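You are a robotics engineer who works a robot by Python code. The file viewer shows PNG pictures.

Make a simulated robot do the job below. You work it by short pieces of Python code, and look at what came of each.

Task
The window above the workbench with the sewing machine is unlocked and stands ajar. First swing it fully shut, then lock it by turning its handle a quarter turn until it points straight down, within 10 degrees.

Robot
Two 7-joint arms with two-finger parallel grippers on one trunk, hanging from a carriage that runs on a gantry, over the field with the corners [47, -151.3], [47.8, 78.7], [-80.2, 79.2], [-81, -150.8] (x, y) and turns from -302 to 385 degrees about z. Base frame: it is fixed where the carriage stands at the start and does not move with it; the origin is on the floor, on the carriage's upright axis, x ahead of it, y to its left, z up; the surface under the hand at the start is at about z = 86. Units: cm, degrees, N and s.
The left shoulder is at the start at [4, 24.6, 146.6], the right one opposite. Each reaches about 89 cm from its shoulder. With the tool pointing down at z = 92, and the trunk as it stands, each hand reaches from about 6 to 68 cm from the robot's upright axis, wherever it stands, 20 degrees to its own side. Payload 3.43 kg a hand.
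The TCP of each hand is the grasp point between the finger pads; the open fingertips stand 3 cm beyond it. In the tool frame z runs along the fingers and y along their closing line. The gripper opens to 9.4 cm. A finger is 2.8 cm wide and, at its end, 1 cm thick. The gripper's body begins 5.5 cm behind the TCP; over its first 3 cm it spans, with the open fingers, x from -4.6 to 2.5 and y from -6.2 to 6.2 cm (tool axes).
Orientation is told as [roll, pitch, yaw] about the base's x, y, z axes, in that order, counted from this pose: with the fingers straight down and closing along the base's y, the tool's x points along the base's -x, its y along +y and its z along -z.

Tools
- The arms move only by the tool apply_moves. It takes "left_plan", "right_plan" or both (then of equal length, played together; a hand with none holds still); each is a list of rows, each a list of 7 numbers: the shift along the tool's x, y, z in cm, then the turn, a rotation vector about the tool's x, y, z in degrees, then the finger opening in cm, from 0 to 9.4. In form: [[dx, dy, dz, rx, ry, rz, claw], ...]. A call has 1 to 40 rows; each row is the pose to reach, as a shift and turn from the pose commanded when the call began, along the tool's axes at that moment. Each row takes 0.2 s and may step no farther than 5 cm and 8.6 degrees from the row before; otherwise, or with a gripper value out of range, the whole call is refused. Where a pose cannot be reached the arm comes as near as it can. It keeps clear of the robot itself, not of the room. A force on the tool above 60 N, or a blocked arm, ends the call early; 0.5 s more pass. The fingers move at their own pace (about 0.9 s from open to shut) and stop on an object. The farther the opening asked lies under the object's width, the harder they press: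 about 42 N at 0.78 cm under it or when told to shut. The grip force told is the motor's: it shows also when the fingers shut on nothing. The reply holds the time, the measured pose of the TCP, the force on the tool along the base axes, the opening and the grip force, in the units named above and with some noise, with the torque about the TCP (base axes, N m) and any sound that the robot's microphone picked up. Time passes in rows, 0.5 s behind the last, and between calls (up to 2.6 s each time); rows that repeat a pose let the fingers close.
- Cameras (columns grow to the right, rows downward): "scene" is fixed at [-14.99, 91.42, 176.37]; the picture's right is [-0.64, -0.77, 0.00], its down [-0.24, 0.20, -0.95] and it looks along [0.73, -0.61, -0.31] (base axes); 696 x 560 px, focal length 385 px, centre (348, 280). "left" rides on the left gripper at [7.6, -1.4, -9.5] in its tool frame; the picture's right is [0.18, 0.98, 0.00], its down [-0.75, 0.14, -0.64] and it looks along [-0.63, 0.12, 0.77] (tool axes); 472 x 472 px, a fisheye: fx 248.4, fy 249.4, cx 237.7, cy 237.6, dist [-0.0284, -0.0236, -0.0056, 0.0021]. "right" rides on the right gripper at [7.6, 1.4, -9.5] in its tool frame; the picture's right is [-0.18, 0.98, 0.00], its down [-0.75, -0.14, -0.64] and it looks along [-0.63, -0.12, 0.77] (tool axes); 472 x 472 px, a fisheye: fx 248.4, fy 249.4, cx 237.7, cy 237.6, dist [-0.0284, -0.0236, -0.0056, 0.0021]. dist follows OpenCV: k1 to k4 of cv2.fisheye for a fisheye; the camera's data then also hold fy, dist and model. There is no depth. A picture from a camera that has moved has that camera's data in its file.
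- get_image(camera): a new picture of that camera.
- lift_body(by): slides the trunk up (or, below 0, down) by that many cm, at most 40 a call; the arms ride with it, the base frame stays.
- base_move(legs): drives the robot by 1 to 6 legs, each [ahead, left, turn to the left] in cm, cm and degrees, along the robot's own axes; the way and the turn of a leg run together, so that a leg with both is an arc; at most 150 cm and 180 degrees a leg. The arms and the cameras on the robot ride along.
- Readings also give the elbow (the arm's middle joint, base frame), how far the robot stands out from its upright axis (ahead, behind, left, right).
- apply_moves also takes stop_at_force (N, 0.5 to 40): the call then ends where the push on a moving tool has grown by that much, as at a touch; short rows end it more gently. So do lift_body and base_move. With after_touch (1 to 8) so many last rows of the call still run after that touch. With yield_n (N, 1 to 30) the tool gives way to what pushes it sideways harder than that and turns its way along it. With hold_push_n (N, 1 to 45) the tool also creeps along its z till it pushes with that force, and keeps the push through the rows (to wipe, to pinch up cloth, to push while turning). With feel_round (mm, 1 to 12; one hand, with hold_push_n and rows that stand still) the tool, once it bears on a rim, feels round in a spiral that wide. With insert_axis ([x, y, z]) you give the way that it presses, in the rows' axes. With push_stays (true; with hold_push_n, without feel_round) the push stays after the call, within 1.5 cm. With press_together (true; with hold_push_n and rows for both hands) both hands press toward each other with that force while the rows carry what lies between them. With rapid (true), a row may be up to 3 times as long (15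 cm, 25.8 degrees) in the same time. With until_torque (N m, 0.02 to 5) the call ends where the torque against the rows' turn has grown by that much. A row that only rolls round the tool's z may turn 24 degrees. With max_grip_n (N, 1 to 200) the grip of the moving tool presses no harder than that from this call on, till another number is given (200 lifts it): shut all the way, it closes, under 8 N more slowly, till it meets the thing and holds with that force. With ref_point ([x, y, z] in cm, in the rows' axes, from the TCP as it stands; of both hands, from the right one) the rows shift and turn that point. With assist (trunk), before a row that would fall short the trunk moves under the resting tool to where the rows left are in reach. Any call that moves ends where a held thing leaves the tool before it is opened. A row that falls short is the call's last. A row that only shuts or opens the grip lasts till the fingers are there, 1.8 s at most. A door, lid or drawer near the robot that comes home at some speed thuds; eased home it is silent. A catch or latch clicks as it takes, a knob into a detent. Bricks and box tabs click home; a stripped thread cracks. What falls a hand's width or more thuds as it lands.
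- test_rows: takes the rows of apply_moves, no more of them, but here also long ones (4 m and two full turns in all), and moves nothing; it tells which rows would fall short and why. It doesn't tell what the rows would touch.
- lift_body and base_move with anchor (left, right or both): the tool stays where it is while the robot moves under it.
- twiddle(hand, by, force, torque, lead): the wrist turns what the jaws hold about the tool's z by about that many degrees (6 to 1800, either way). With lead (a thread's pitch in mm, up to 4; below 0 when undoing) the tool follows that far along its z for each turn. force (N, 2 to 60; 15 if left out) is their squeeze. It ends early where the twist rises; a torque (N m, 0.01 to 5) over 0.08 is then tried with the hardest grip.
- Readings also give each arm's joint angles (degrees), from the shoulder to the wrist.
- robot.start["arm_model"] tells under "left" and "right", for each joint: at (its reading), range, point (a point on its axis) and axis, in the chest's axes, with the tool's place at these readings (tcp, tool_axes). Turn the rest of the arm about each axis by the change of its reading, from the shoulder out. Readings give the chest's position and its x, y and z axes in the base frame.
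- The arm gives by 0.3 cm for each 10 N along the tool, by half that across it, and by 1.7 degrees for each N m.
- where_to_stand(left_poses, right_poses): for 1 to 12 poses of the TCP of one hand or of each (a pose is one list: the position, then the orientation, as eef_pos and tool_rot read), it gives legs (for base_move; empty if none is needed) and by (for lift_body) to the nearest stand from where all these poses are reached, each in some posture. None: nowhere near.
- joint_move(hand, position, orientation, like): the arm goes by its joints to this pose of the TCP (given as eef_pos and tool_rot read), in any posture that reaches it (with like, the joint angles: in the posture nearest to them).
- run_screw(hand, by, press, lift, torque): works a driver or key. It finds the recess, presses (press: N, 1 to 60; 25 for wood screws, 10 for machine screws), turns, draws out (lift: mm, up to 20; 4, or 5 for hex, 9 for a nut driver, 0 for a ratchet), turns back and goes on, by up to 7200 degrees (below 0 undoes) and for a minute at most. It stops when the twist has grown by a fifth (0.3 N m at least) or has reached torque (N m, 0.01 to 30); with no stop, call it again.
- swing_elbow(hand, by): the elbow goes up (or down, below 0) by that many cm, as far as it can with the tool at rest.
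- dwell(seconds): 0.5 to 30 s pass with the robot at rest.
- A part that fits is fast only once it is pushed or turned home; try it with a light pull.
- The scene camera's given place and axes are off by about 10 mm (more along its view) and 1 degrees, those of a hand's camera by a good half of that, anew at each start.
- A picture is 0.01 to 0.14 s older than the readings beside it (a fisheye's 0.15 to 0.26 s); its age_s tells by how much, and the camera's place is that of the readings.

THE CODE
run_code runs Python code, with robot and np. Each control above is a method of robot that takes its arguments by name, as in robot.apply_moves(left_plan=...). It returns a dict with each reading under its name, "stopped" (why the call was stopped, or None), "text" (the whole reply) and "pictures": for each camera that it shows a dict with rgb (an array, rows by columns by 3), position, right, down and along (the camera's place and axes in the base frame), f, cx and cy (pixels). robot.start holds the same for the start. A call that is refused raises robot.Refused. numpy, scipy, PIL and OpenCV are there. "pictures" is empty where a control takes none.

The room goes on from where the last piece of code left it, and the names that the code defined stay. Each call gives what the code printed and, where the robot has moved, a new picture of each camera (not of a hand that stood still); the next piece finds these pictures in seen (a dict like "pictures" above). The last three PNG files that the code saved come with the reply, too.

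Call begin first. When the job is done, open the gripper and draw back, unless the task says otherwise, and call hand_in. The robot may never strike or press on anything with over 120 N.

Request:
begin()

```text
The code runs in /workdir/runs/start0.
time: 0.0
left_eef_pos: [22.92, 31.77, 99.91]
left_tool_rot: [0.1, 0.1, 0.0]
left_force: [0.5, -0.6, -0.9]
left_torque: [-0.02, 0.01, 0.0]
left_gripper_width: 9.4
left_grasp_force: 0.0
left_joint angles: [-33.2, -0.2, 7.3, 131.7, 24.1, -99.4, -30.0]
left_elbow: [-11.85, 24.83, 116.8]
right_eef_pos: [53.23, 0.97, 100.04]
right_tool_rot: [0.1, 0.0, 0.0]
right_force: [0.1, 0.0, 0.1]
right_torque: [0.01, 0.01, -0.01]
right_gripper_width: 9.41
right_grasp_force: 0.0
right_joint angles: [26.4, -12.9, -22.4, 66.4, -9.2, -95.7, 34.8]
right_elbow: [20.9, -15.88, 118.82]
trunk travel left (down, up): [-69.9, 8.2]
robot x, y, heading: [-0.02, -0.0, 0.1]
stands out: [58.6, 18.7, 38.0, 31.5]
chest position: [0.09, -0.09, 146.69]
chest axes: [[1.0, 0.0, 0.0], [0.0, 1.0, 0.0], [0.0, 0.0, 1.0]]
at 0 s; pictures: scene, right, left
```

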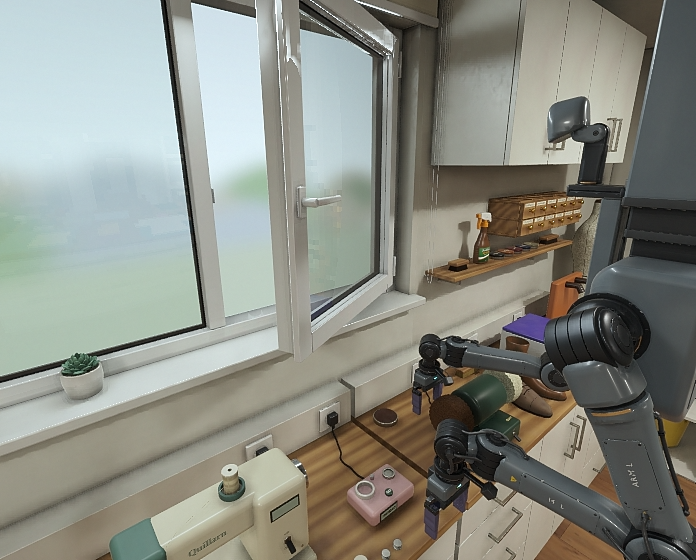

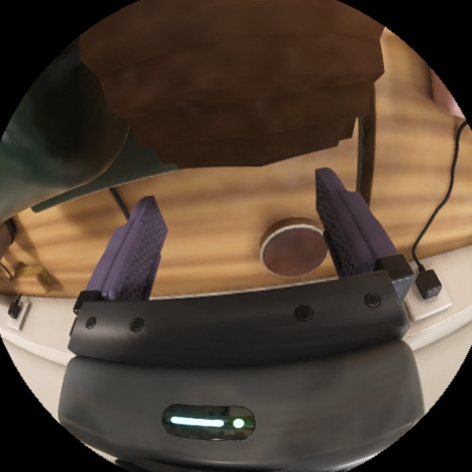

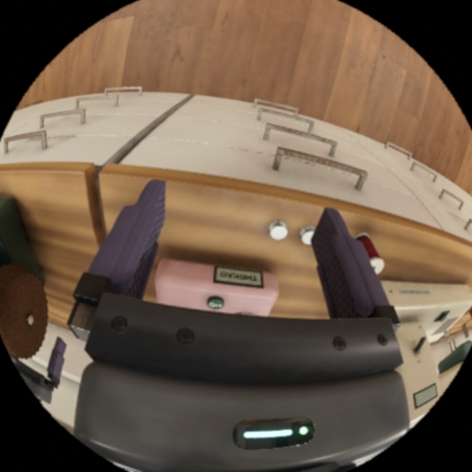

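```python
from PIL import Image
import cv2, json
s=robot.start
print({k:(v if k not in('pictures','text') else None) for k,v in s.items()})
for k,p in s['pictures'].items():
    print(k,{a:b for a,b in p.items() if a!='rgb'})
im=s['pictures']['scene']['rgb']
Image.fromarray(im).resize((1392,1120),Image.LANCZOS).save('a.png')
Image.fromarray(im[140:280,190:400]).resize((1260,840),Image.LANCZOS).save('b.png')
```

```text
{'stopped': None, 'text': None, 'time': 0.0, 'left_eef_pos': [22.92, 31.77, 99.91], 'left_tool_rot': [0.1, 0.1, 0.0], 'left_force': [0.5, -0.6, -0.9], 'left_torque': [-0.02, 0.01, 0.0], 'left_gripper_width': 9.4, 'left_grasp_force': 0.0, 'left_joint angles': [-33.2, -0.2, 7.3, 131.7, 24.1, -99.4, -30.0], 'left_elbow': [-11.85, 24.83, 116.8], 'right_eef_pos': [53.23, 0.97, 100.04], 'right_tool_rot': [0.1, 0.0, 0.0], 'right_force': [0.1, 0.0, 0.1], 'right_torque': [0.01, 0.01, -0.01], 'right_gripper_width': 9.41, 'right_grasp_force': 0.0, 'right_joint angles': [26.4, -12.9, -22.4, 66.4, -9.2, -95.7, 34.8], 'right_elbow': [20.9, -15.88, 118.82], 'trunk travel left (down, up)': [-69.9, 8.2], 'robot x, y, heading': [-0.02, -0.0, 0.1], 'stands out': [58.6, 18.7, 38.0, 31.5], 'chest position': [0.09, -0.09, 146.69], 'chest axes': [[1.0, 0.0, 0.0], [0.0, 1.0, 0.0], [0.0, 0.0, 1.0]], 'pictures': None, 'arm_model': {'left': {'at': [-33.24, -0.18, 7.27, 131.65, 24.08, -99.42, -29.97], 'range': [[-66.0, 170.0], [-23.0, 147.0], [-147.0, 147.0], [2.0, 144.0], [-84.0, 84.0], [-115.0, 115.0], [-172.0, 172.0]], 'point': [[4.0, 17.32, 0.0], [4.0, 24.62, 0.0], [-1.57, 24.59, -8.5], [-11.98, 24.91, -30.04], [16.32, 27.9, -28.89], [23.0, 31.75, -27.62], [23.0, 31.75, -33.12]], 'axis': [[0.0, -1.0, 0.0], [0.8364, 0.0, -0.5481], [0.5481, 0.0031, 0.8364], [0.1075, -0.992, -0.0668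], [-0.1417, -0.0818, 0.9865], [0.4996, -0.8662, -0.0001], [0.0, 0.0, 1.0]], 'slides': [False, False, False, False, False, False, False], 'tcp': [23.0, 31.75, -46.62], 'tool_axes': [[-1.0, -0.0001, 0.0], [-0.0001, 1.0, 0.0], [0.0, 0.0, -1.0]]}, 'right': {'at': [26.41, -12.92, -22.4, 66.44, -9.21, -95.7, 34.85], 'range': [[-66.0, 170.0], [-23.0, 147.0], [-147.0, 147.0], [2.0, 144.0], [-84.0, 84.0], [-115.0, 115.0], [-172.0, 172.0]], 'point': [[4.0, -17.32, 0.0], [4.0, -24.62, 0.0], [8.41, -22.35, -8.87], [21.16, -15.88, -28.05], [46.82, -3.54, -28.39], [53.2, 0.9, -27.61], [53.2, 0.9, -33.11]], 'axis': [[0.0, -1.0, 0.0], [-0.8956, 0.0, -0.4448], [0.4335, 0.2235, -0.873], [0.4332, -0.9011, -0.0156], [0.0816, 0.0565, -0.9951], [0.5712, -0.8208, 0.0003], [0.0001, -0.0002, -1.0]], 'slides': [False, False, False, False, False, False, False], 'tcp': [53.2, 0.9, -46.61], 'tool_axes': [[-1.0, 0.0002, -0.0001], [0.0002, 1.0, -0.0002], [0.0001, -0.0002, -1.0]]}}}
scene {'position': array([-14.99,  91.42, 176.37]), 'right': array([-0.6382, -0.7698,  0.    ]), 'down': array([-0.2375,  0.1969, -0.9512]), 'along': array([ 0.7323, -0.6071, -0.3085]), 'f': 384.8, 'cx': 348.0, 'cy': 280.0, 'age_s': 0.048}
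right {'position': array([ 45.45,   2.22, 109.6 ]), 'right': array([ 1.84e-01,  9.83e-01, -4.00e-04]), 'down': array([ 0.754 , -0.1409,  0.6416]), 'along': array([ 0.6306, -0.1183, -0.767 ]), 'f': 248.4, 'cx': 237.7, 'cy': 237.6, 'fy': 249.4, 'dist': array([-0.0284, -0.0236, -0.0056,  0.0021]), 'model': 'fisheye', 'age_s': 0.246}
left {'position': array([ 15.5 ,  30.36, 109.4 ]), 'right': array([-1.840e-01,  9.829e-01, -9.000e-04]), 'down': array([0.7533, 0.1416, 0.6423]), 'along': array([ 0.6314,  0.1176, -0.7665]), 'f': 248.4, 'cx': 237.7, 'cy': 237.6, 'fy': 249.4, 'dist': array([-0.0284, -0.0236, -0.0056,  0.0021]), 'model': 'fisheye', 'age_s': 0.23}
at 0 s; pictures: a.png, b.png
```

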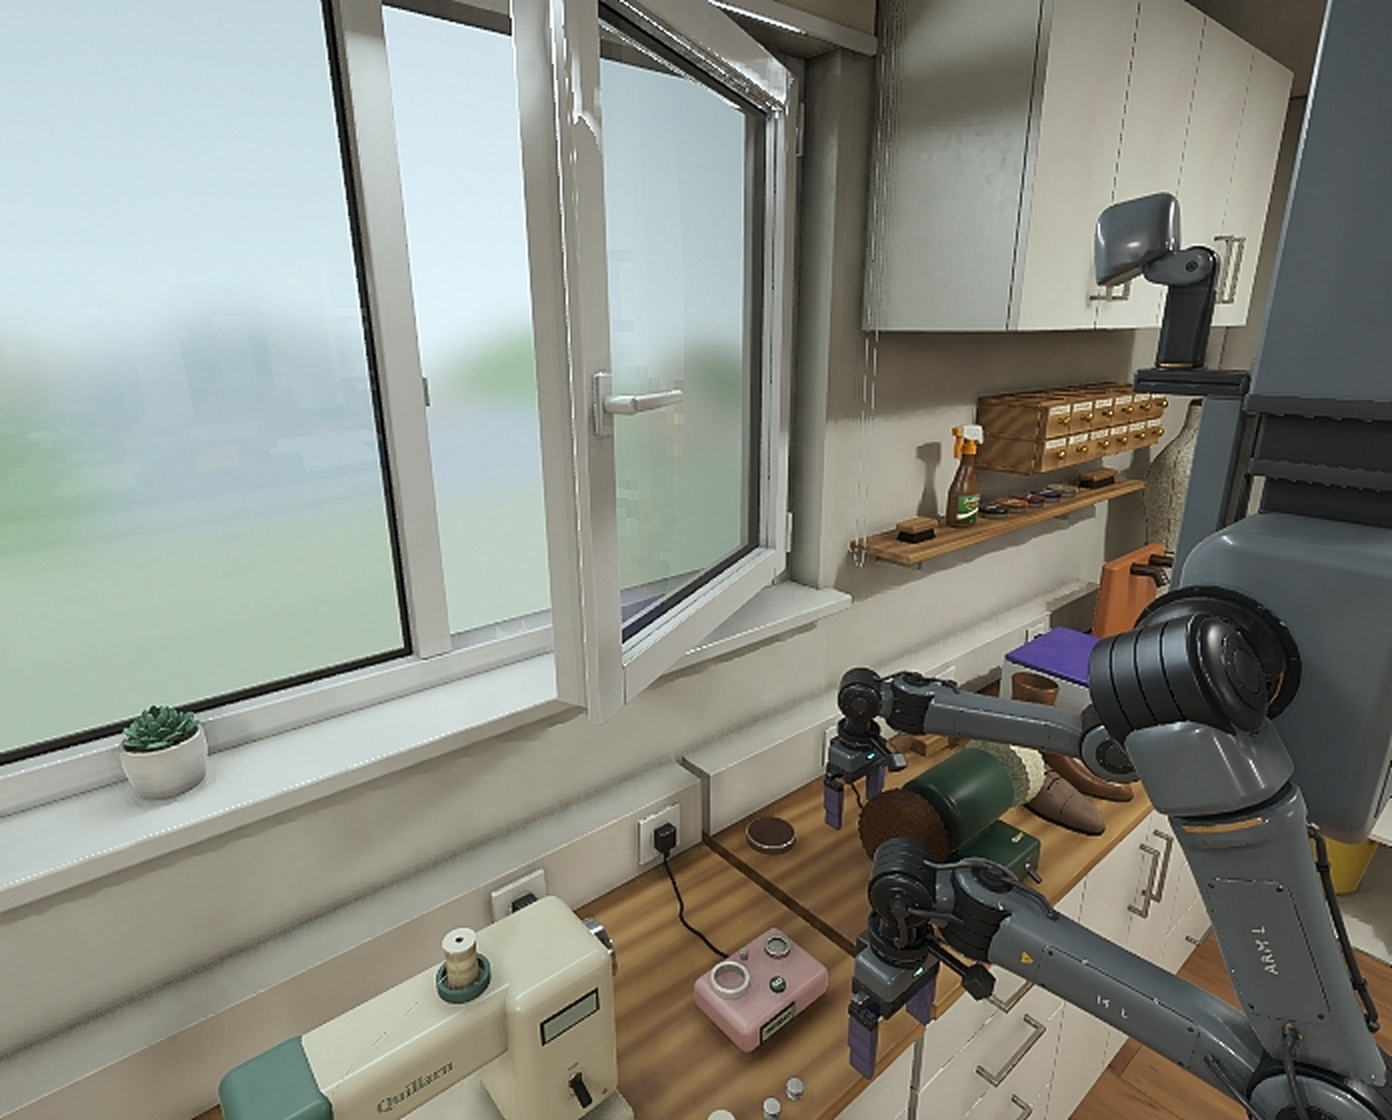

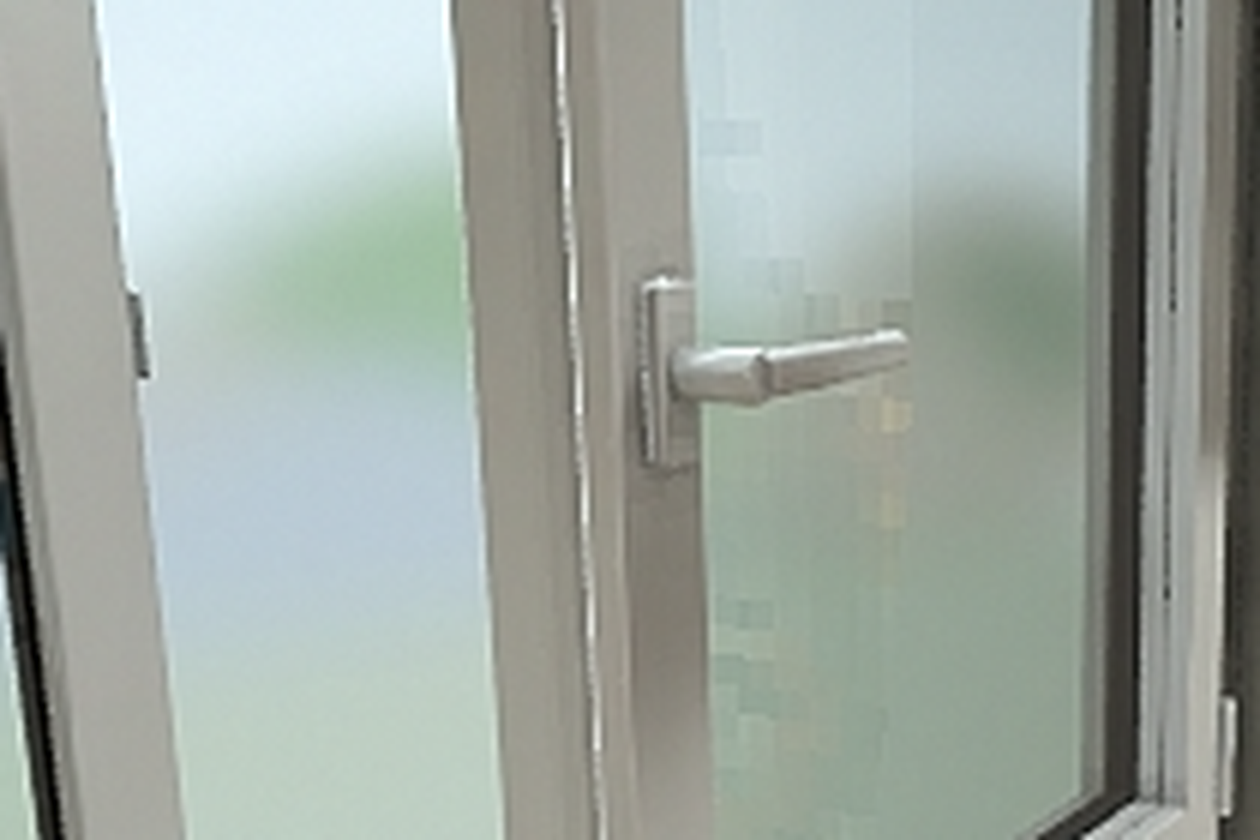

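```python
from scipy.spatial.transform import Rotation as Rot
np.set_printoptions(precision=2,suppress=True)
def ray(p,u,v):
    if p.get('model')=='fisheye':
        K=np.array([[p['f'],0,p['cx']],[0,p['fy'],p['cy']],[0,0,1.]])
        x=(u-p['cx'])/p['f'];y=(v-p['cy'])/p['fy'];td=np.hypot(x,y);t=td;k=p['dist']
        for _ in range(20):
            f=t*(1+k[0]*t**2+k[1]*t**4+k[2]*t**6+k[3]*t**8)-td
            df=1+3*k[0]*t**2+5*k[1]*t**4+7*k[2]*t**6+9*k[3]*t**8
            t-=f/df
        d=np.array([x/td*np.sin(t),y/td*np.sin(t),np.cos(t)])
    else:
        d=np.array([(u-p['cx'])/p['f'],(v-p['cy'])/p['f'],1.])
    d=d[0]*p['right']+d[1]*p['down']+d[2]*p['along']
    return np.array(p['position']),d/np.linalg.norm(d)
def proj(p,X):
    d=np.array(X,float)-p['position'];x,y,z=d@p['right'],d@p['down'],d@p['along']
    if p.get('model')=='fisheye':
        r=np.hypot(x,y);t=np.arctan2(r,z);k=p['dist']
        td=t*(1+k[0]*t**2+k[1]*t**4+k[2]*t**6+k[3]*t**8)
        return np.array([p['cx']+p['f']*td*x/r,p['cy']+p['fy']*td*y/r])
    return np.array([p['cx']+p['f']*x/z,p['cy']+p['f']*y/z])
def hit(p,u,v,ax,val):
    o,d=ray(p,u,v);return o+d*(val-o[ax])/d[ax]
def tri(rs):
    A=np.zeros((3,3));b=np.zeros(3)
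    for o,d in rs:
        M=np.eye(3)-np.outer(d,d);A+=M;b+=M@o
    X=np.linalg.solve(A,b)
    return X,[round(float(np.linalg.norm(np.cross(X-o,d))),2) for o,d in rs]
S=s['pictures']['scene']
for n,uv in dict(benchback=(352,417),benchback2=(310,442),benchfront=(460,512),benchfront2=(575,402),tin=(385,417)).items(): print(n,hit(S,*uv,2,86))
for X in (75,80,85,90):
  print(X)
  for n,uv in dict(sillL=(0,445),sillR=(425,298),hb=(395,267),ht=(399,63),strike=(213,195),mull=(215,328),cab=(432,165)).items(): print('  ',n,hit(S,*uv,0,X))
print(proj(S,s['left_eef_pos']),proj(S,s['right_eef_pos']))
for z in (115,120,125): print(z,hit(S,300,361,2,z),hit(S,391,291,2,z))
```

```text
benchback [74.54 15.32 86.  ]
benchback2 [73.64 34.29 86.  ]
benchfront [26.34 18.42 86.  ]
benchfront2 [ 26.56 -56.53  86.  ]
tin [66.89  6.1  86.  ]
75
   sillL [ 75.   104.35 122.99]
   sillR [ 75.   -22.6  122.85]
   hb [ 75.    -4.74 138.82]
   ht [ 75.    -3.   202.61]
   strike [ 75.    57.47 167.59]
   mull [ 75.    60.57 134.74]
   cab [ 75.   -21.61 173.09]
80
   sillL [ 80.   105.07 120.02]
   sillR [ 80.   -28.93 119.87]
   hb [ 80.   -10.08 136.74]
   ht [ 80.    -8.25 204.07]
   strike [ 80.    55.58 167.1 ]
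   mull [ 80.    58.86 132.42]
   cab [ 80.   -27.89 172.9 ]
85
   sillL [ 85.   105.79 117.06]
   sillR [ 85.   -35.26 116.9 ]
   hb [ 85.   -15.42 134.65]
   ht [ 85.   -13.5  205.52]
   strike [ 85.    53.7  166.62]
   mull [ 85.    57.15 130.11]
   cab [ 85.   -34.18 172.72]
90
   sillL [ 90.   106.5  114.09]
   sillR [ 90.   -41.6  113.92]
   hb [ 90.   -20.77 132.56]
   ht [ 90.   -18.74 206.98]
   strike [ 90.    51.81 166.13]
   mull [ 90.    55.43 127.8 ]
   cab [ 90.   -40.46 172.54]
[443.47 508.43] [426.18 395.64]
115 [ 76.92  34.77 115.  ] [104.61 -34.27 115.  ]
120 [ 69.43  39.38 120.  ] [ 94.86 -24.03 120.  ]
125 [ 61.95  44.   125.  ] [ 85.12 -13.79 125.  ]
at 0 s; pictures: none, as the robot has not moved
```

```python
R0=np.diag([-1.,1,-1])
def o2R(o): return Rot.from_euler('xyz',o,degrees=True).as_matrix()@R0
def R2o(R): return Rot.from_matrix(R@R0).as_euler('xyz',degrees=True)
def axR(z,x):
    z=np.array(z,float);z/=np.linalg.norm(z);x=np.array(x,float);x-=z*(x@z);x/=np.linalg.norm(x)
    return np.c_[x,np.cross(z,x),z]
last=robot.start
def upd(r,show=True):
    global last
    last=r
    if show: print(r['text'])
    return r
def pose(h): return np.array(last[h+'_eef_pos']),o2R(last[h+'_tool_rot'])
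def rows_for(h,way,claw):
    p0,Rc=pose(h)
    return [list(map(float,np.r_[Rc.T@(np.array(p)-p0),Rot.from_matrix(Rc.T@R).as_rotvec(degrees=True),claw])) for p,R in way]
def line(h,p,R=None,step=2.5,astep=5,n=None):
    p0,Rc=pose(h);p=np.array(p,float);R=Rc if R is None else R
    rv=Rot.from_matrix(Rc.T@R).as_rotvec()
    if n is None: n=int(max(1,np.ceil(np.linalg.norm(p-p0)/step),np.ceil(np.degrees(np.linalg.norm(rv))/astep)))
    return [(p0+(p-p0)*i/n,Rc@Rot.from_rotvec(rv*i/n).as_matrix()) for i in range(1,n+1)]
def go(h,p,R=None,claw=None,step=2.5,astep=5,show=True,**kw):
    if claw is None: claw=min(9.4,last[h+'_gripper_width'])
    return upd(robot.apply_moves(**{h+'_plan':rows_for(h,line(h,p,R,step,astep),claw)},**kw),show)
upd(robot.lift_body(by=7))
Rv=axR([1,0,0],[0,0,-1])
print(R2o(Rv))
print(robot.test_rows(left_plan=rows_for('left',line('left',[36,42,155],Rv),9.4))['text'])
for Rr in (axR([1,0,0],[0,-1,0]),Rv,axR([1,0,0],[0,1,0])):
    print(robot.where_to_stand(left_poses=[[82,47,167,*R2o(Rr)],[55,40,167,*R2o(Rr)]]))
```

```text
time: 1.4
left_eef_pos: [22.89, 31.79, 107.03]
left_tool_rot: [0.1, 0.1, 0.0]
left_force: [0.0, 0.3, 1.1]
left_torque: [0.0, 0.01, -0.03]
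left_gripper_width: 9.4
left_grasp_force: 0.1
left_joint angles: [-33.3, -0.1, 7.2, 131.7, 24.2, -99.4, -30.0]
left_elbow: [-11.72, 24.78, 123.56]
right_eef_pos: [53.16, 0.71, 106.87]
right_tool_rot: [0.1, 0.0, 0.0]
right_force: [0.2, 0.4, 0.7]
right_torque: [0.02, -0.01, -0.03]
right_gripper_width: 9.41
right_grasp_force: 0.1
right_joint angles: [26.5, -12.9, -22.1, 66.3, -10.6, -95.7, 35.9]
right_elbow: [21.11, -15.94, 125.58]
trunk travel left (down, up): [-76.9, 1.2]
robot x, y, heading: [-0.02, -0.0, 0.1]
stands out: [58.6, 18.7, 38.0, 31.5]
chest position: [-0.07, -0.02, 153.6]
chest axes: [[1.0, 0.0, 0.0], [0.0, 1.0, 0.0001], [0.0, -0.0001, 1.0]]
solution.py:74: UserWarning: Gimbal lock detected. Setting third angle to zero since it is not possible to uniquely determine all angles.
[  0. -90.   0.]
left hand would fall short: row 4, 5, 6, 7, 8, 9, 10, 11, 12, 13, 14, 15, 16, 17, 18, 19, 20, 21 (row 4: joint 4 at its end (1 is at the shoulder); short by 1.1 cm and 2.0 degrees; the last pose is in reach with the trunk moved by -15.0 cm; with assist the robot looks for a place from which the rows are in reach)
{'stopped': None, 'text': 'legs: [[7.5, 7.5, 0.0]]\nby: 0.0', 'legs': [[7.5, 7.5, 0.0]], 'by': 0.0, 'pictures': {}}
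{'stopped': None, 'text': 'legs: [[7.5, 7.5, 0.0]]\nby: 0.0', 'legs': [[7.5, 7.5, 0.0]], 'by': 0.0, 'pictures': {}}
{'stopped': None, 'text': 'legs: [[7.5, 7.5, 0.0]]\nby: 0.0', 'legs': [[7.5, 7.5, 0.0]], 'by': 0.0, 'pictures': {}}
at 1 s; pictures: scene, right, left
```

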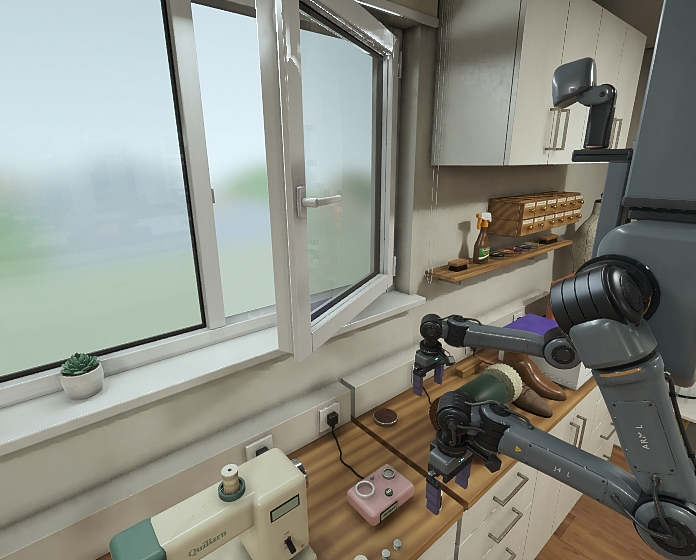

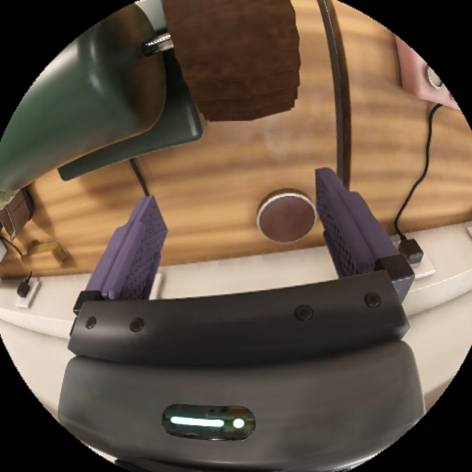

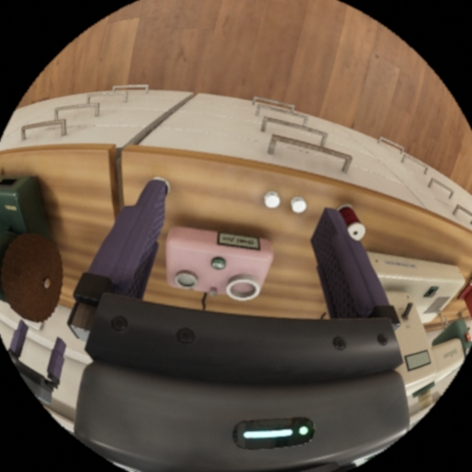

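```python
import warnings;warnings.filterwarnings('ignore')
go('right',[53,0.7,121],show=False)
print(robot.test_rows(right_plan=rows_for('right',line('right',[30,-25,118]),9.4))['text'])
go('right',[30,-25,118],show=False)
go('left',[36,33,120],show=False)
upd(robot.base_move(legs=[[-20,10,0]]))
```

```text
every row is in reach
time: 11.3
left_eef_pos: [3.12, 41.85, 107.6]
left_tool_rot: [0.0, 0.0, 0.2]
left_force: [0.4, -0.2, 0.6]
left_torque: [0.0, -0.02, -0.02]
left_gripper_width: 9.4
left_grasp_force: 0.1
left_joint angles: [-32.3, 0.7, 7.1, 132.0, 23.7, -100.9, -29.0]
left_elbow: [-32.01, 35.23, 123.52]
right_eef_pos: [9.99, -15.17, 117.84]
right_tool_rot: [0.0, 0.0, 0.2]
right_force: [0.6, -1.2, -0.5]
right_torque: [0.01, 0.0, 0.0]
right_gripper_width: 9.41
right_grasp_force: 0.1
right_joint angles: [93.2, 57.4, -115.3, 135.5, -72.6, -14.7, 165.5]
right_elbow: [4.56, -41.75, 153.21]
trunk travel left (down, up): [-76.9, 1.2]
robot x, y, heading: [-20.07, 9.96, -0.1]
stands out: [38.0, 18.1, 38.0, 59.1]
chest position: [-20.3, 9.85, 153.55]
chest axes: [[1.0, 0.0026, -0.0001], [-0.0026, 1.0, 0.0001], [0.0001, -0.0001, 1.0]]
at 11 s; pictures: scene, right, left
```

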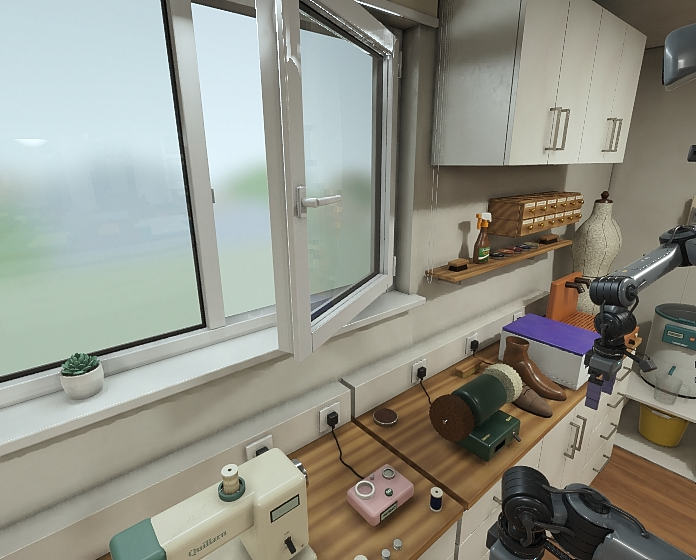

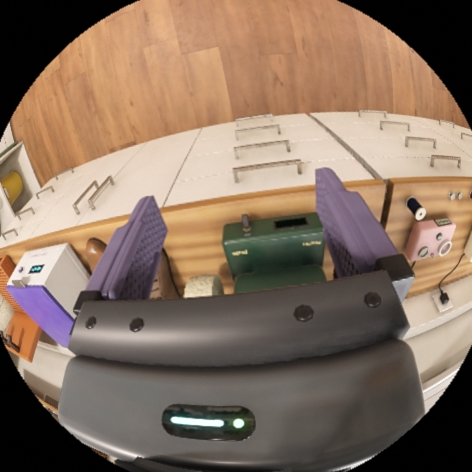

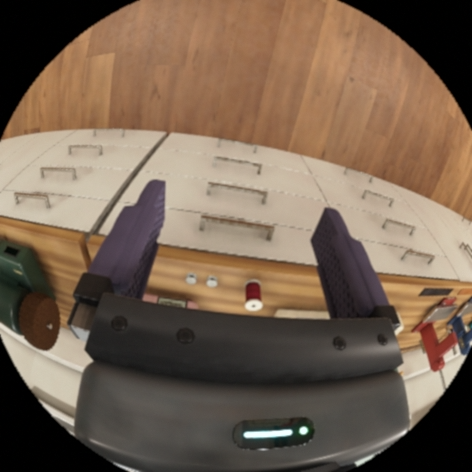

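```python
def upd(r,show=True):
    global last
    last=r
    if show: print('\n'.join(l for l in r['text'].split('\n') if not l.startswith(('right_','chest','trunk','stands'))))
    else: print('stopped',r['stopped'],r['left_eef_pos'],r['left_force'])
    return r
print(robot.test_rows(left_plan=rows_for('left',line('left',[18,42,112]),9.4))['text'])
print(robot.test_rows(left_plan=rows_for('left',line('left',[34,42,152],Rv),9.4))['text'])
print(robot.test_rows(left_plan=rows_for('left',line('left',[34,42,130],Rv),9.4))['text'])
```

```text
left hand would fall short: row 1, 2, 3, 4, 5, 6, 7 (row 1: the arm would meet the robot's body; short by 2.1 cm and 0.0 degrees; another posture of the arm reaches the last pose; with assist the robot looks for a place from which the rows are in reach)
left hand would fall short: row 7, 8, 9, 10, 11, 12, 13, 14, 15, 16, 17, 18, 19, 20, 21, 22 (row 7: joint 4, 5 at its end (1 is at the shoulder); short by 2.2 cm and 4.0 degrees; another posture of the arm reaches the last pose; with assist the robot looks for a place from which the rows are in reach)
left hand would fall short: row 5, 7, 8, 9, 10, 11, 12, 13, 14, 15, 16, 17, 18, 19 (row 5: the arm would meet the robot's body; short by 2.0 cm and 5.0 degrees; another posture of the arm reaches the last pose; with assist the robot looks for a place from which the rows are in reach)
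at 11 s; pictures: scene
```

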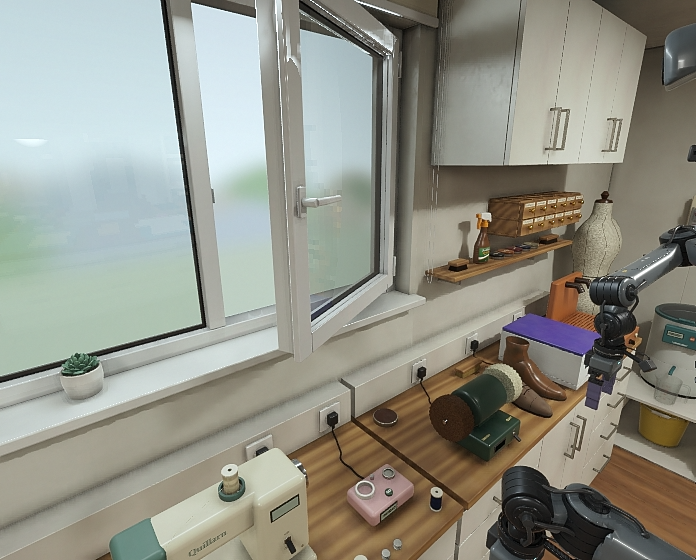

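```python
from scipy.optimize import least_squares
AM=robot.start['arm_model']
def fk(h,q,chest=None):
    m=AM[h];R=np.eye(3);t=np.zeros(3);pts=[]
    for i in range(7):
        p=np.array(m['point'][i]);a=np.array(m['axis'][i]);a=a/np.linalg.norm(a)
        pts.append(R@p+t)
        Ri=Rot.from_rotvec(a*np.radians(q[i]-m['at'][i])).as_matrix()
        t=t+R@(p-Ri@p);R=R@Ri
    c=np.array(last['chest position']) if chest is None else np.array(chest)
    C=np.array(last['chest axes']).T
    return C@(R@np.array(m['tcp'])+t)+c, C@R@np.array(m['tool_axes']).T, np.array([C@p+c for p in pts])
def ik(h,p,R,q0,chest=None,w=0.01):
    rg=np.array(AM[h]['range'])
    def f(q):
        a,B,_=fk(h,q,chest)
        return np.r_[a-p,Rot.from_matrix(B@R.T).as_rotvec()*50,w*(q-q0)]
    r=least_squares(f,np.clip(q0,rg[:,0]+3,rg[:,1]-3),bounds=(rg[:,0]+2,rg[:,1]-2))
    return r.x,np.linalg.norm(r.fun[:6])
q=np.array(last['left_joint angles']);print(fk('left',q)[0])
qv,e=ik('left',np.array([34,42,160]),Rv,np.array([30,20,0,110,0,0,0.]));print(qv,e,fk('left',qv)[2])
for t in np.linspace(0,1,8):
    a,B,pts=fk('left',q+(qv-q)*t);print(a,B[:,2],pts[3])
```

```text
[  3.14  41.71 107.54]
[ 34.67  39.28   9.17 132.67 -62.09 -56.47  86.63] 0.11137216635456502 [[-16.35  27.18 153.55]
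 [-16.36  34.48 153.55]
 [-11.91  40.93 147.08]
 [  0.86  56.36 134.  ]
 [ 10.74  48.52 159.53]
 [ 15.06  42.02 159.92]
 [ 20.56  42.02 159.92]]
[  3.14  41.71 107.54] [-0.  0. -1.] [-31.85  35.24 123.26]
[ 13.12  44.3  112.74] [ 0.26  0.15 -0.95] [-26.52  38.52 121.33]
[ 21.79  45.59 120.1 ] [ 0.51  0.24 -0.82] [-20.91  41.77 120.63]
[ 28.42  45.67 128.81] [ 0.73  0.26 -0.64] [-15.33  44.94 121.19]
[ 32.73  44.85 137.88] [ 0.87  0.23 -0.43] [-10.09  48.02 122.97]
[ 34.82  43.59 146.43] [ 0.96  0.16 -0.23] [ -5.5   50.96 125.84]
[ 35.1   42.46 153.87] [ 0.99  0.07 -0.09] [ -1.78  53.76 129.6 ]
[ 34.06  42.02 159.94] [ 1. -0.  0.] [  0.86  56.36 134.  ]
at 11 s; pictures: none, as the robot has not moved
```

```python
upd(robot.joint_move(hand='left',position=[34,42,160],orientation=list(map(float,R2o(Rv))),like=list(map(float,qv))))
def snap(c='left',name=None,scale=2,box=None):
    p=robot.get_image(camera=c)['pictures'][c]
    if name: show(p,name,scale,box)
    return p
def show(p,name,scale=2,box=None):
    im=p['rgb']
    if box: im=im[box[1]:box[3],box[0]:box[2]]
    Image.fromarray(im).resize((im.shape[1]*scale,im.shape[0]*scale),Image.LANCZOS).save(name)
L1=snap('left','a.png')
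```

```text
time: 15.6
left_eef_pos: [33.89, 42.04, 159.92]
left_tool_rot: [115.1, -89.9, -115.2]
left_force: [0.6, -0.3, -0.3]
left_torque: [0.0, -0.01, 0.0]
left_gripper_width: 9.4
left_grasp_force: 0.1
left_joint angles: [-15.5, 106.2, 26.8, 134.4, -17.4, -47.2, 117.6]
left_elbow: [-10.94, 67.03, 163.36]
robot x, y, heading: [-20.12, 9.99, 0.0]
at 16 s; pictures: scene, left, a.png
```

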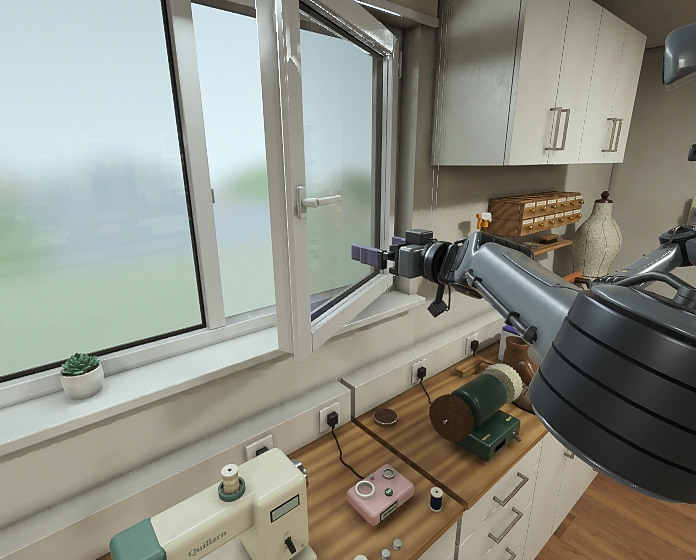

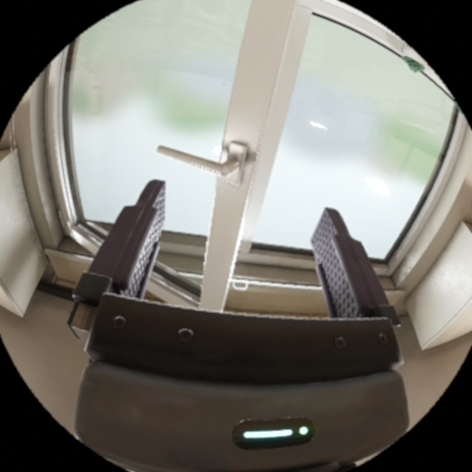

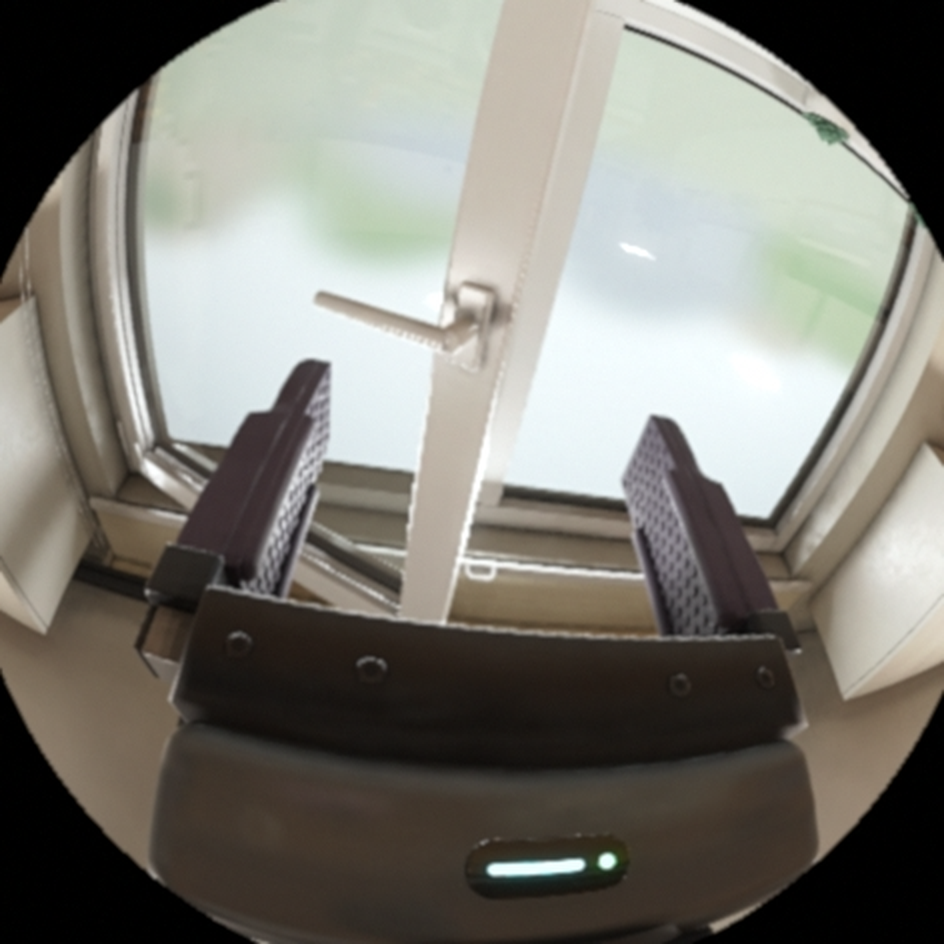

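```python
print('tip',tri([ray(S,341,197.5),ray(L1,158,149)]))
print('hub',tri([ray(S,317,202.7),ray(L1,223,170)]))
print('plate top',tri([ray(S,302,187),ray(L1,232,184)]))
print('plate bot',tri([ray(S,302,217.5),ray(L1,239,143)]))
upd(robot.swing_elbow(hand='left',by=-20),False);print(last['left_elbow'],last['left_joint angles'])
go('left',[40,32,163],show=True)
L2=snap('left','a.png')
show(L1,'b.png',6,(140,110,290,220))
```

```text
tip (array([ 60.78,  30.66, 166.51]), [0.19, 0.19])
hub (array([ 56.01,  41.32, 166.49]), [0.21, 0.21])
plate top (array([ 58.91,  43.16, 169.87]), [0.3, 0.3])
plate bot (array([ 59.45,  43.06, 163.14]), [0.4, 0.4])
stopped None [33.9, 42.04, 159.94] [0.4, 0.0, 0.2]
[-9.71, 67.92, 157.24] [-57.8, 98.1, 74.6, 134.2, -25.8, -48.1, 112.0]
time: 18.9
left_eef_pos: [40.1, 32.13, 163.1]
left_tool_rot: [113.9, -89.8, -114.1]
left_force: [-0.1, -0.1, 0.2]
left_torque: [0.02, 0.01, 0.02]
left_gripper_width: 9.4
left_grasp_force: 0.1
left_joint angles: [-48.6, 126.0, 67.1, 122.1, -38.9, -53.7, 137.3]
left_elbow: [0.88, 60.52, 167.37]
left joints allow a turn about the tool's z of: [330.0, -40.0]
robot x, y, heading: [-20.12, 9.99, 0.0]
at 19 s; pictures: scene, left, a.png, b.png
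```

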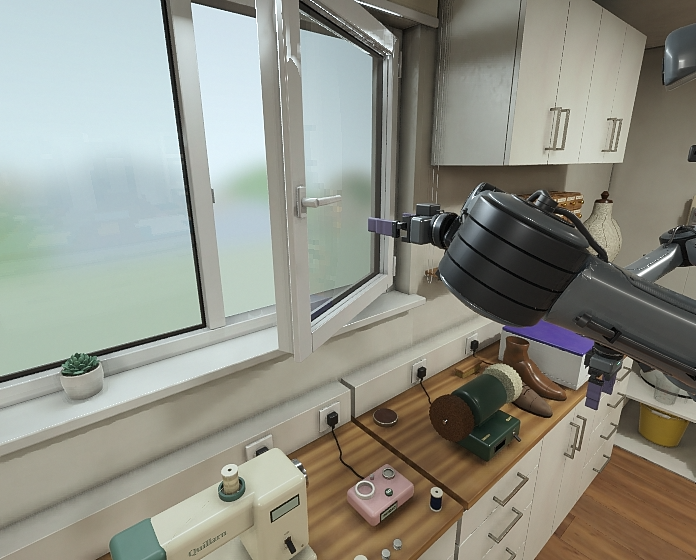

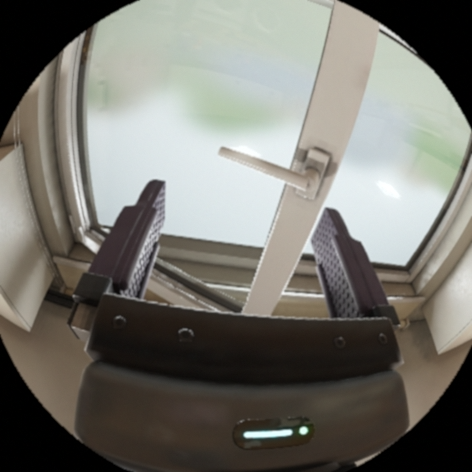

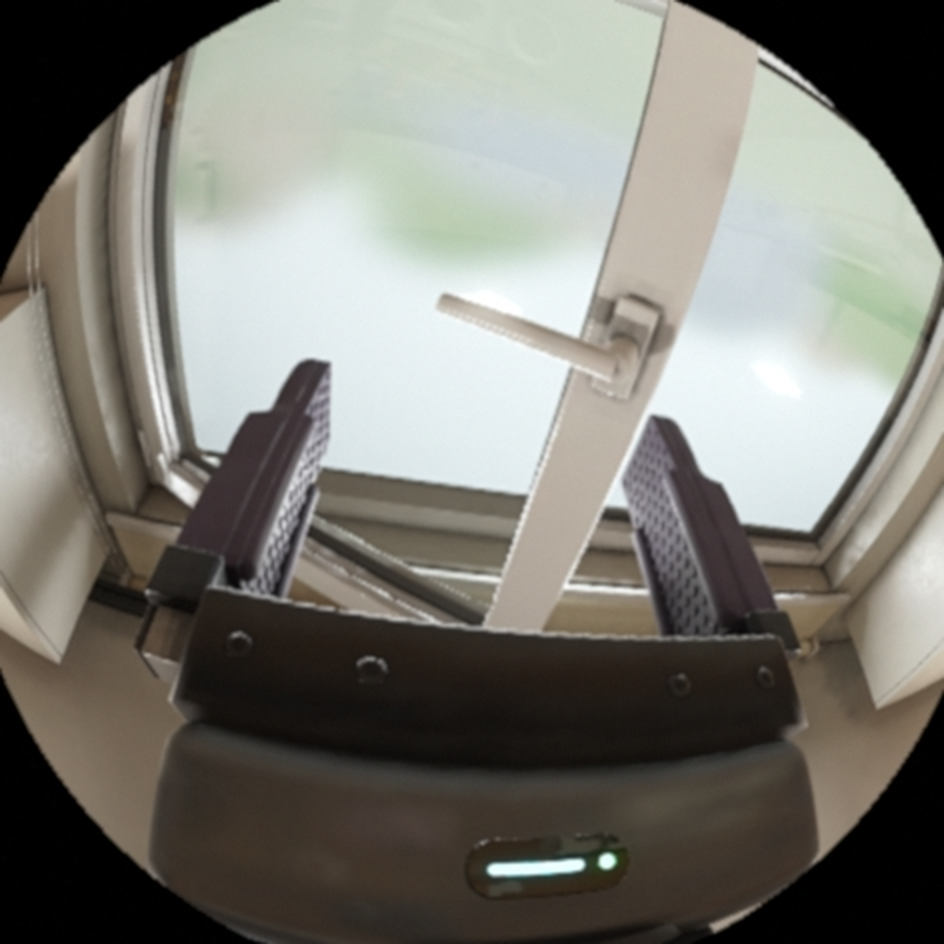

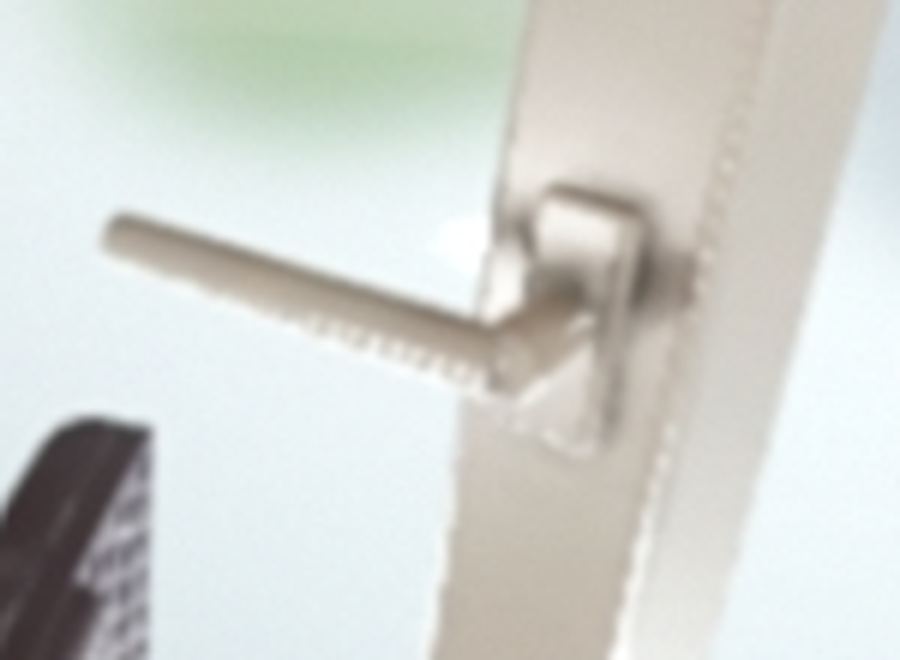

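```python
print('tip',tri([ray(S,341,197.5),ray(L1,157.5,149),ray(L2,219,150)]),tri([ray(L1,157.5,149),ray(L2,219,150)]))
print('hub',tri([ray(S,317,202.7),ray(L1,224,170),ray(L2,309,185)]),tri([ray(L1,224,170),ray(L2,309,185)]))
show(L2,'a.png',6,(30,160,170,300));show(L1,'b.png',6,(30,160,170,300))
a=Image.fromarray(S['rgb'][10:110,350:430]).resize((640,800),Image.LANCZOS);b=Image.fromarray(S['rgb'][220:320,350:430]).resize((640,800),Image.LANCZOS)
Image.fromarray(np.hstack([a,b])).save('c.png')
```

```text
tip (array([ 60.98,  30.46, 166.57]), [0.28, 0.19, 0.11]) (array([ 60.99,  30.37, 166.69]), [0.06, 0.06])
hub (array([ 55.89,  41.38, 166.59]), [0.29, 0.06, 0.27]) (array([ 55.95,  41.33, 166.76]), [0.13, 0.13])
at 19 s; pictures: a.png, b.png, c.png
```

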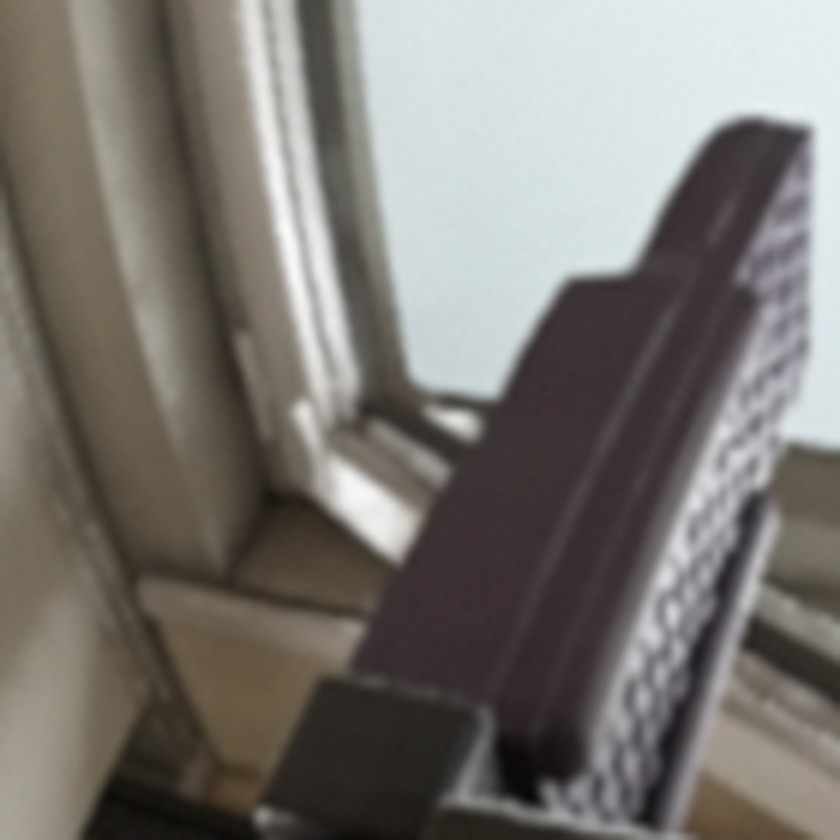

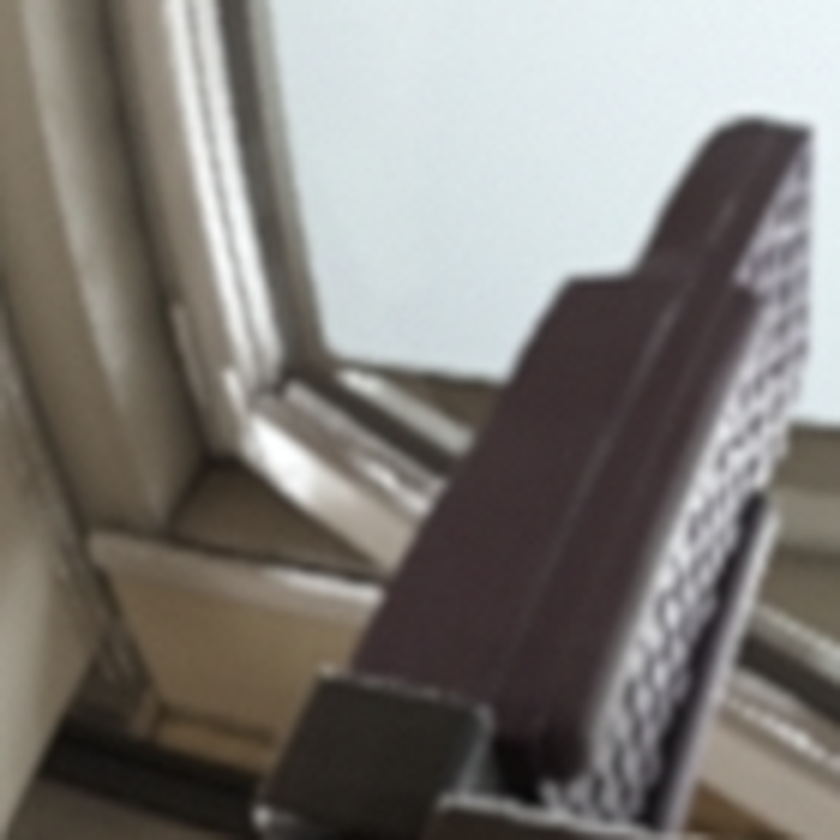

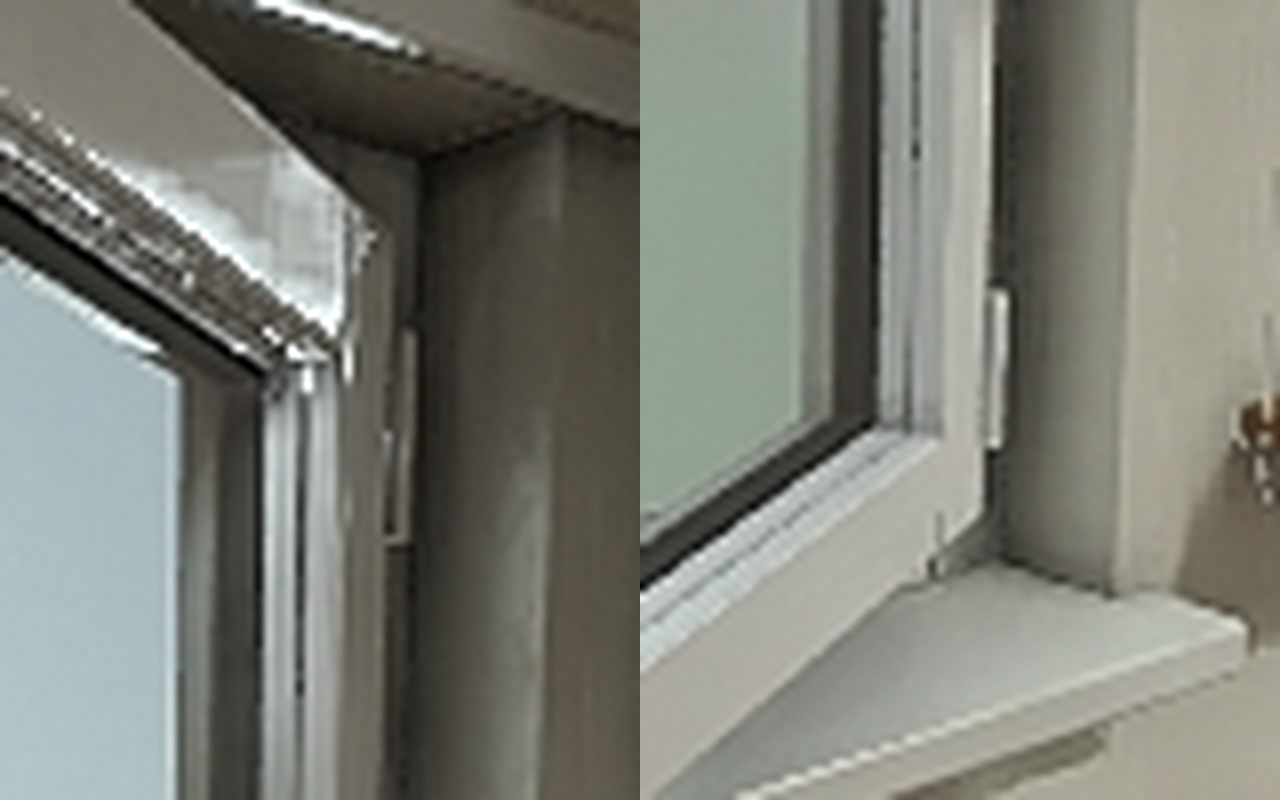

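```python
c=lambda u,v:(30+u/6-.5,160+v/6-.5)
print('hinge low end',tri([ray(S,350+400/8-.5,10+543/8-.5),ray(L2,*c(242,333)),ray(L1,*c(177,305))]))
print('hinge up end',tri([ray(S,350+405/8-.5,10+332/8-.5),ray(L2,*c(270,440)),ray(L1,*c(207,410))]))
print('recess corner',tri([ray(S,350+420/8-.5,10+160/8-.5),ray(L2,*c(272,495)),ray(L1,*c(208,462))]))
print('glass corner',tri([ray(S,350+180/8-.5,10+375/8-.5),ray(L2,*c(412,385)),ray(L1,*c(333,355))]))
print('fixed glass corner',tri([ray(S,205,326),ray(L1,312,13)]))
print('plant',tri([ray(S,81,364),ray(L1,413,64)]))
# sash face edges (vertical lines): horizontal intersection
def vline(rs):
    return tri([(o*[1,1,0],d*[1,1,0]/np.linalg.norm(d[:2])) for o,d in rs]+[(np.array([0,0,0.]),np.array([1.,0,0]))][:0])
print('sash bottom corner',hit(S,391,288,0,85))
```

```text
hinge low end (array([ 86.18, -16.3 , 201.84]), [0.74, 0.18, 0.62])
hinge up end (array([ 86.33, -16.32, 209.85]), [0.77, 0.42, 0.75])
recess corner (array([ 89.25, -20.16, 217.39]), [0.93, 0.32, 0.92])
glass corner (array([ 91.1 ,  -7.89, 207.97]), [0.78, 0.39, 0.59])
fixed glass corner (array([ 94.62,  56.72, 127.89]), [0.65, 0.65])
plant (array([ 87.76,  88.62, 129.72]), [0.52, 0.52])
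sash bottom corner [ 85.   -13.6  126.34]
at 19 s; pictures: none, as the robot has not moved
```

```python
H=np.array([86.3,-16.3,0]);hub=np.array([55.95,41.35,166.65])
a0=24.0
def nrm(a): return np.array([np.cos(np.radians(a)),np.sin(np.radians(a)),0])
def lat(a): return np.array([-np.sin(np.radians(a)),np.cos(np.radians(a)),0])
Rg=axR(nrm(a0),lat(a0))
pre=hub-5*lat(a0)-11*nrm(a0)
print(pre)
t=robot.test_rows(left_plan=rows_for('left',line('left',pre,Rg),9.4))['text'];print(t)
if t.startswith('every'):
    go('left',pre,Rg,claw=9.4)
    L3=snap('left','a.png')
```

```text
[ 47.93  32.31 166.65]
left hand would fall short: row 17, 18, 19 (row 17: joint 1, 2 at its end (1 is at the shoulder); short by 0.4 cm and 5.0 degrees; another posture of the arm reaches the last pose; with assist the robot looks for a place from which the rows are in reach)
at 19 s; pictures: scene
```

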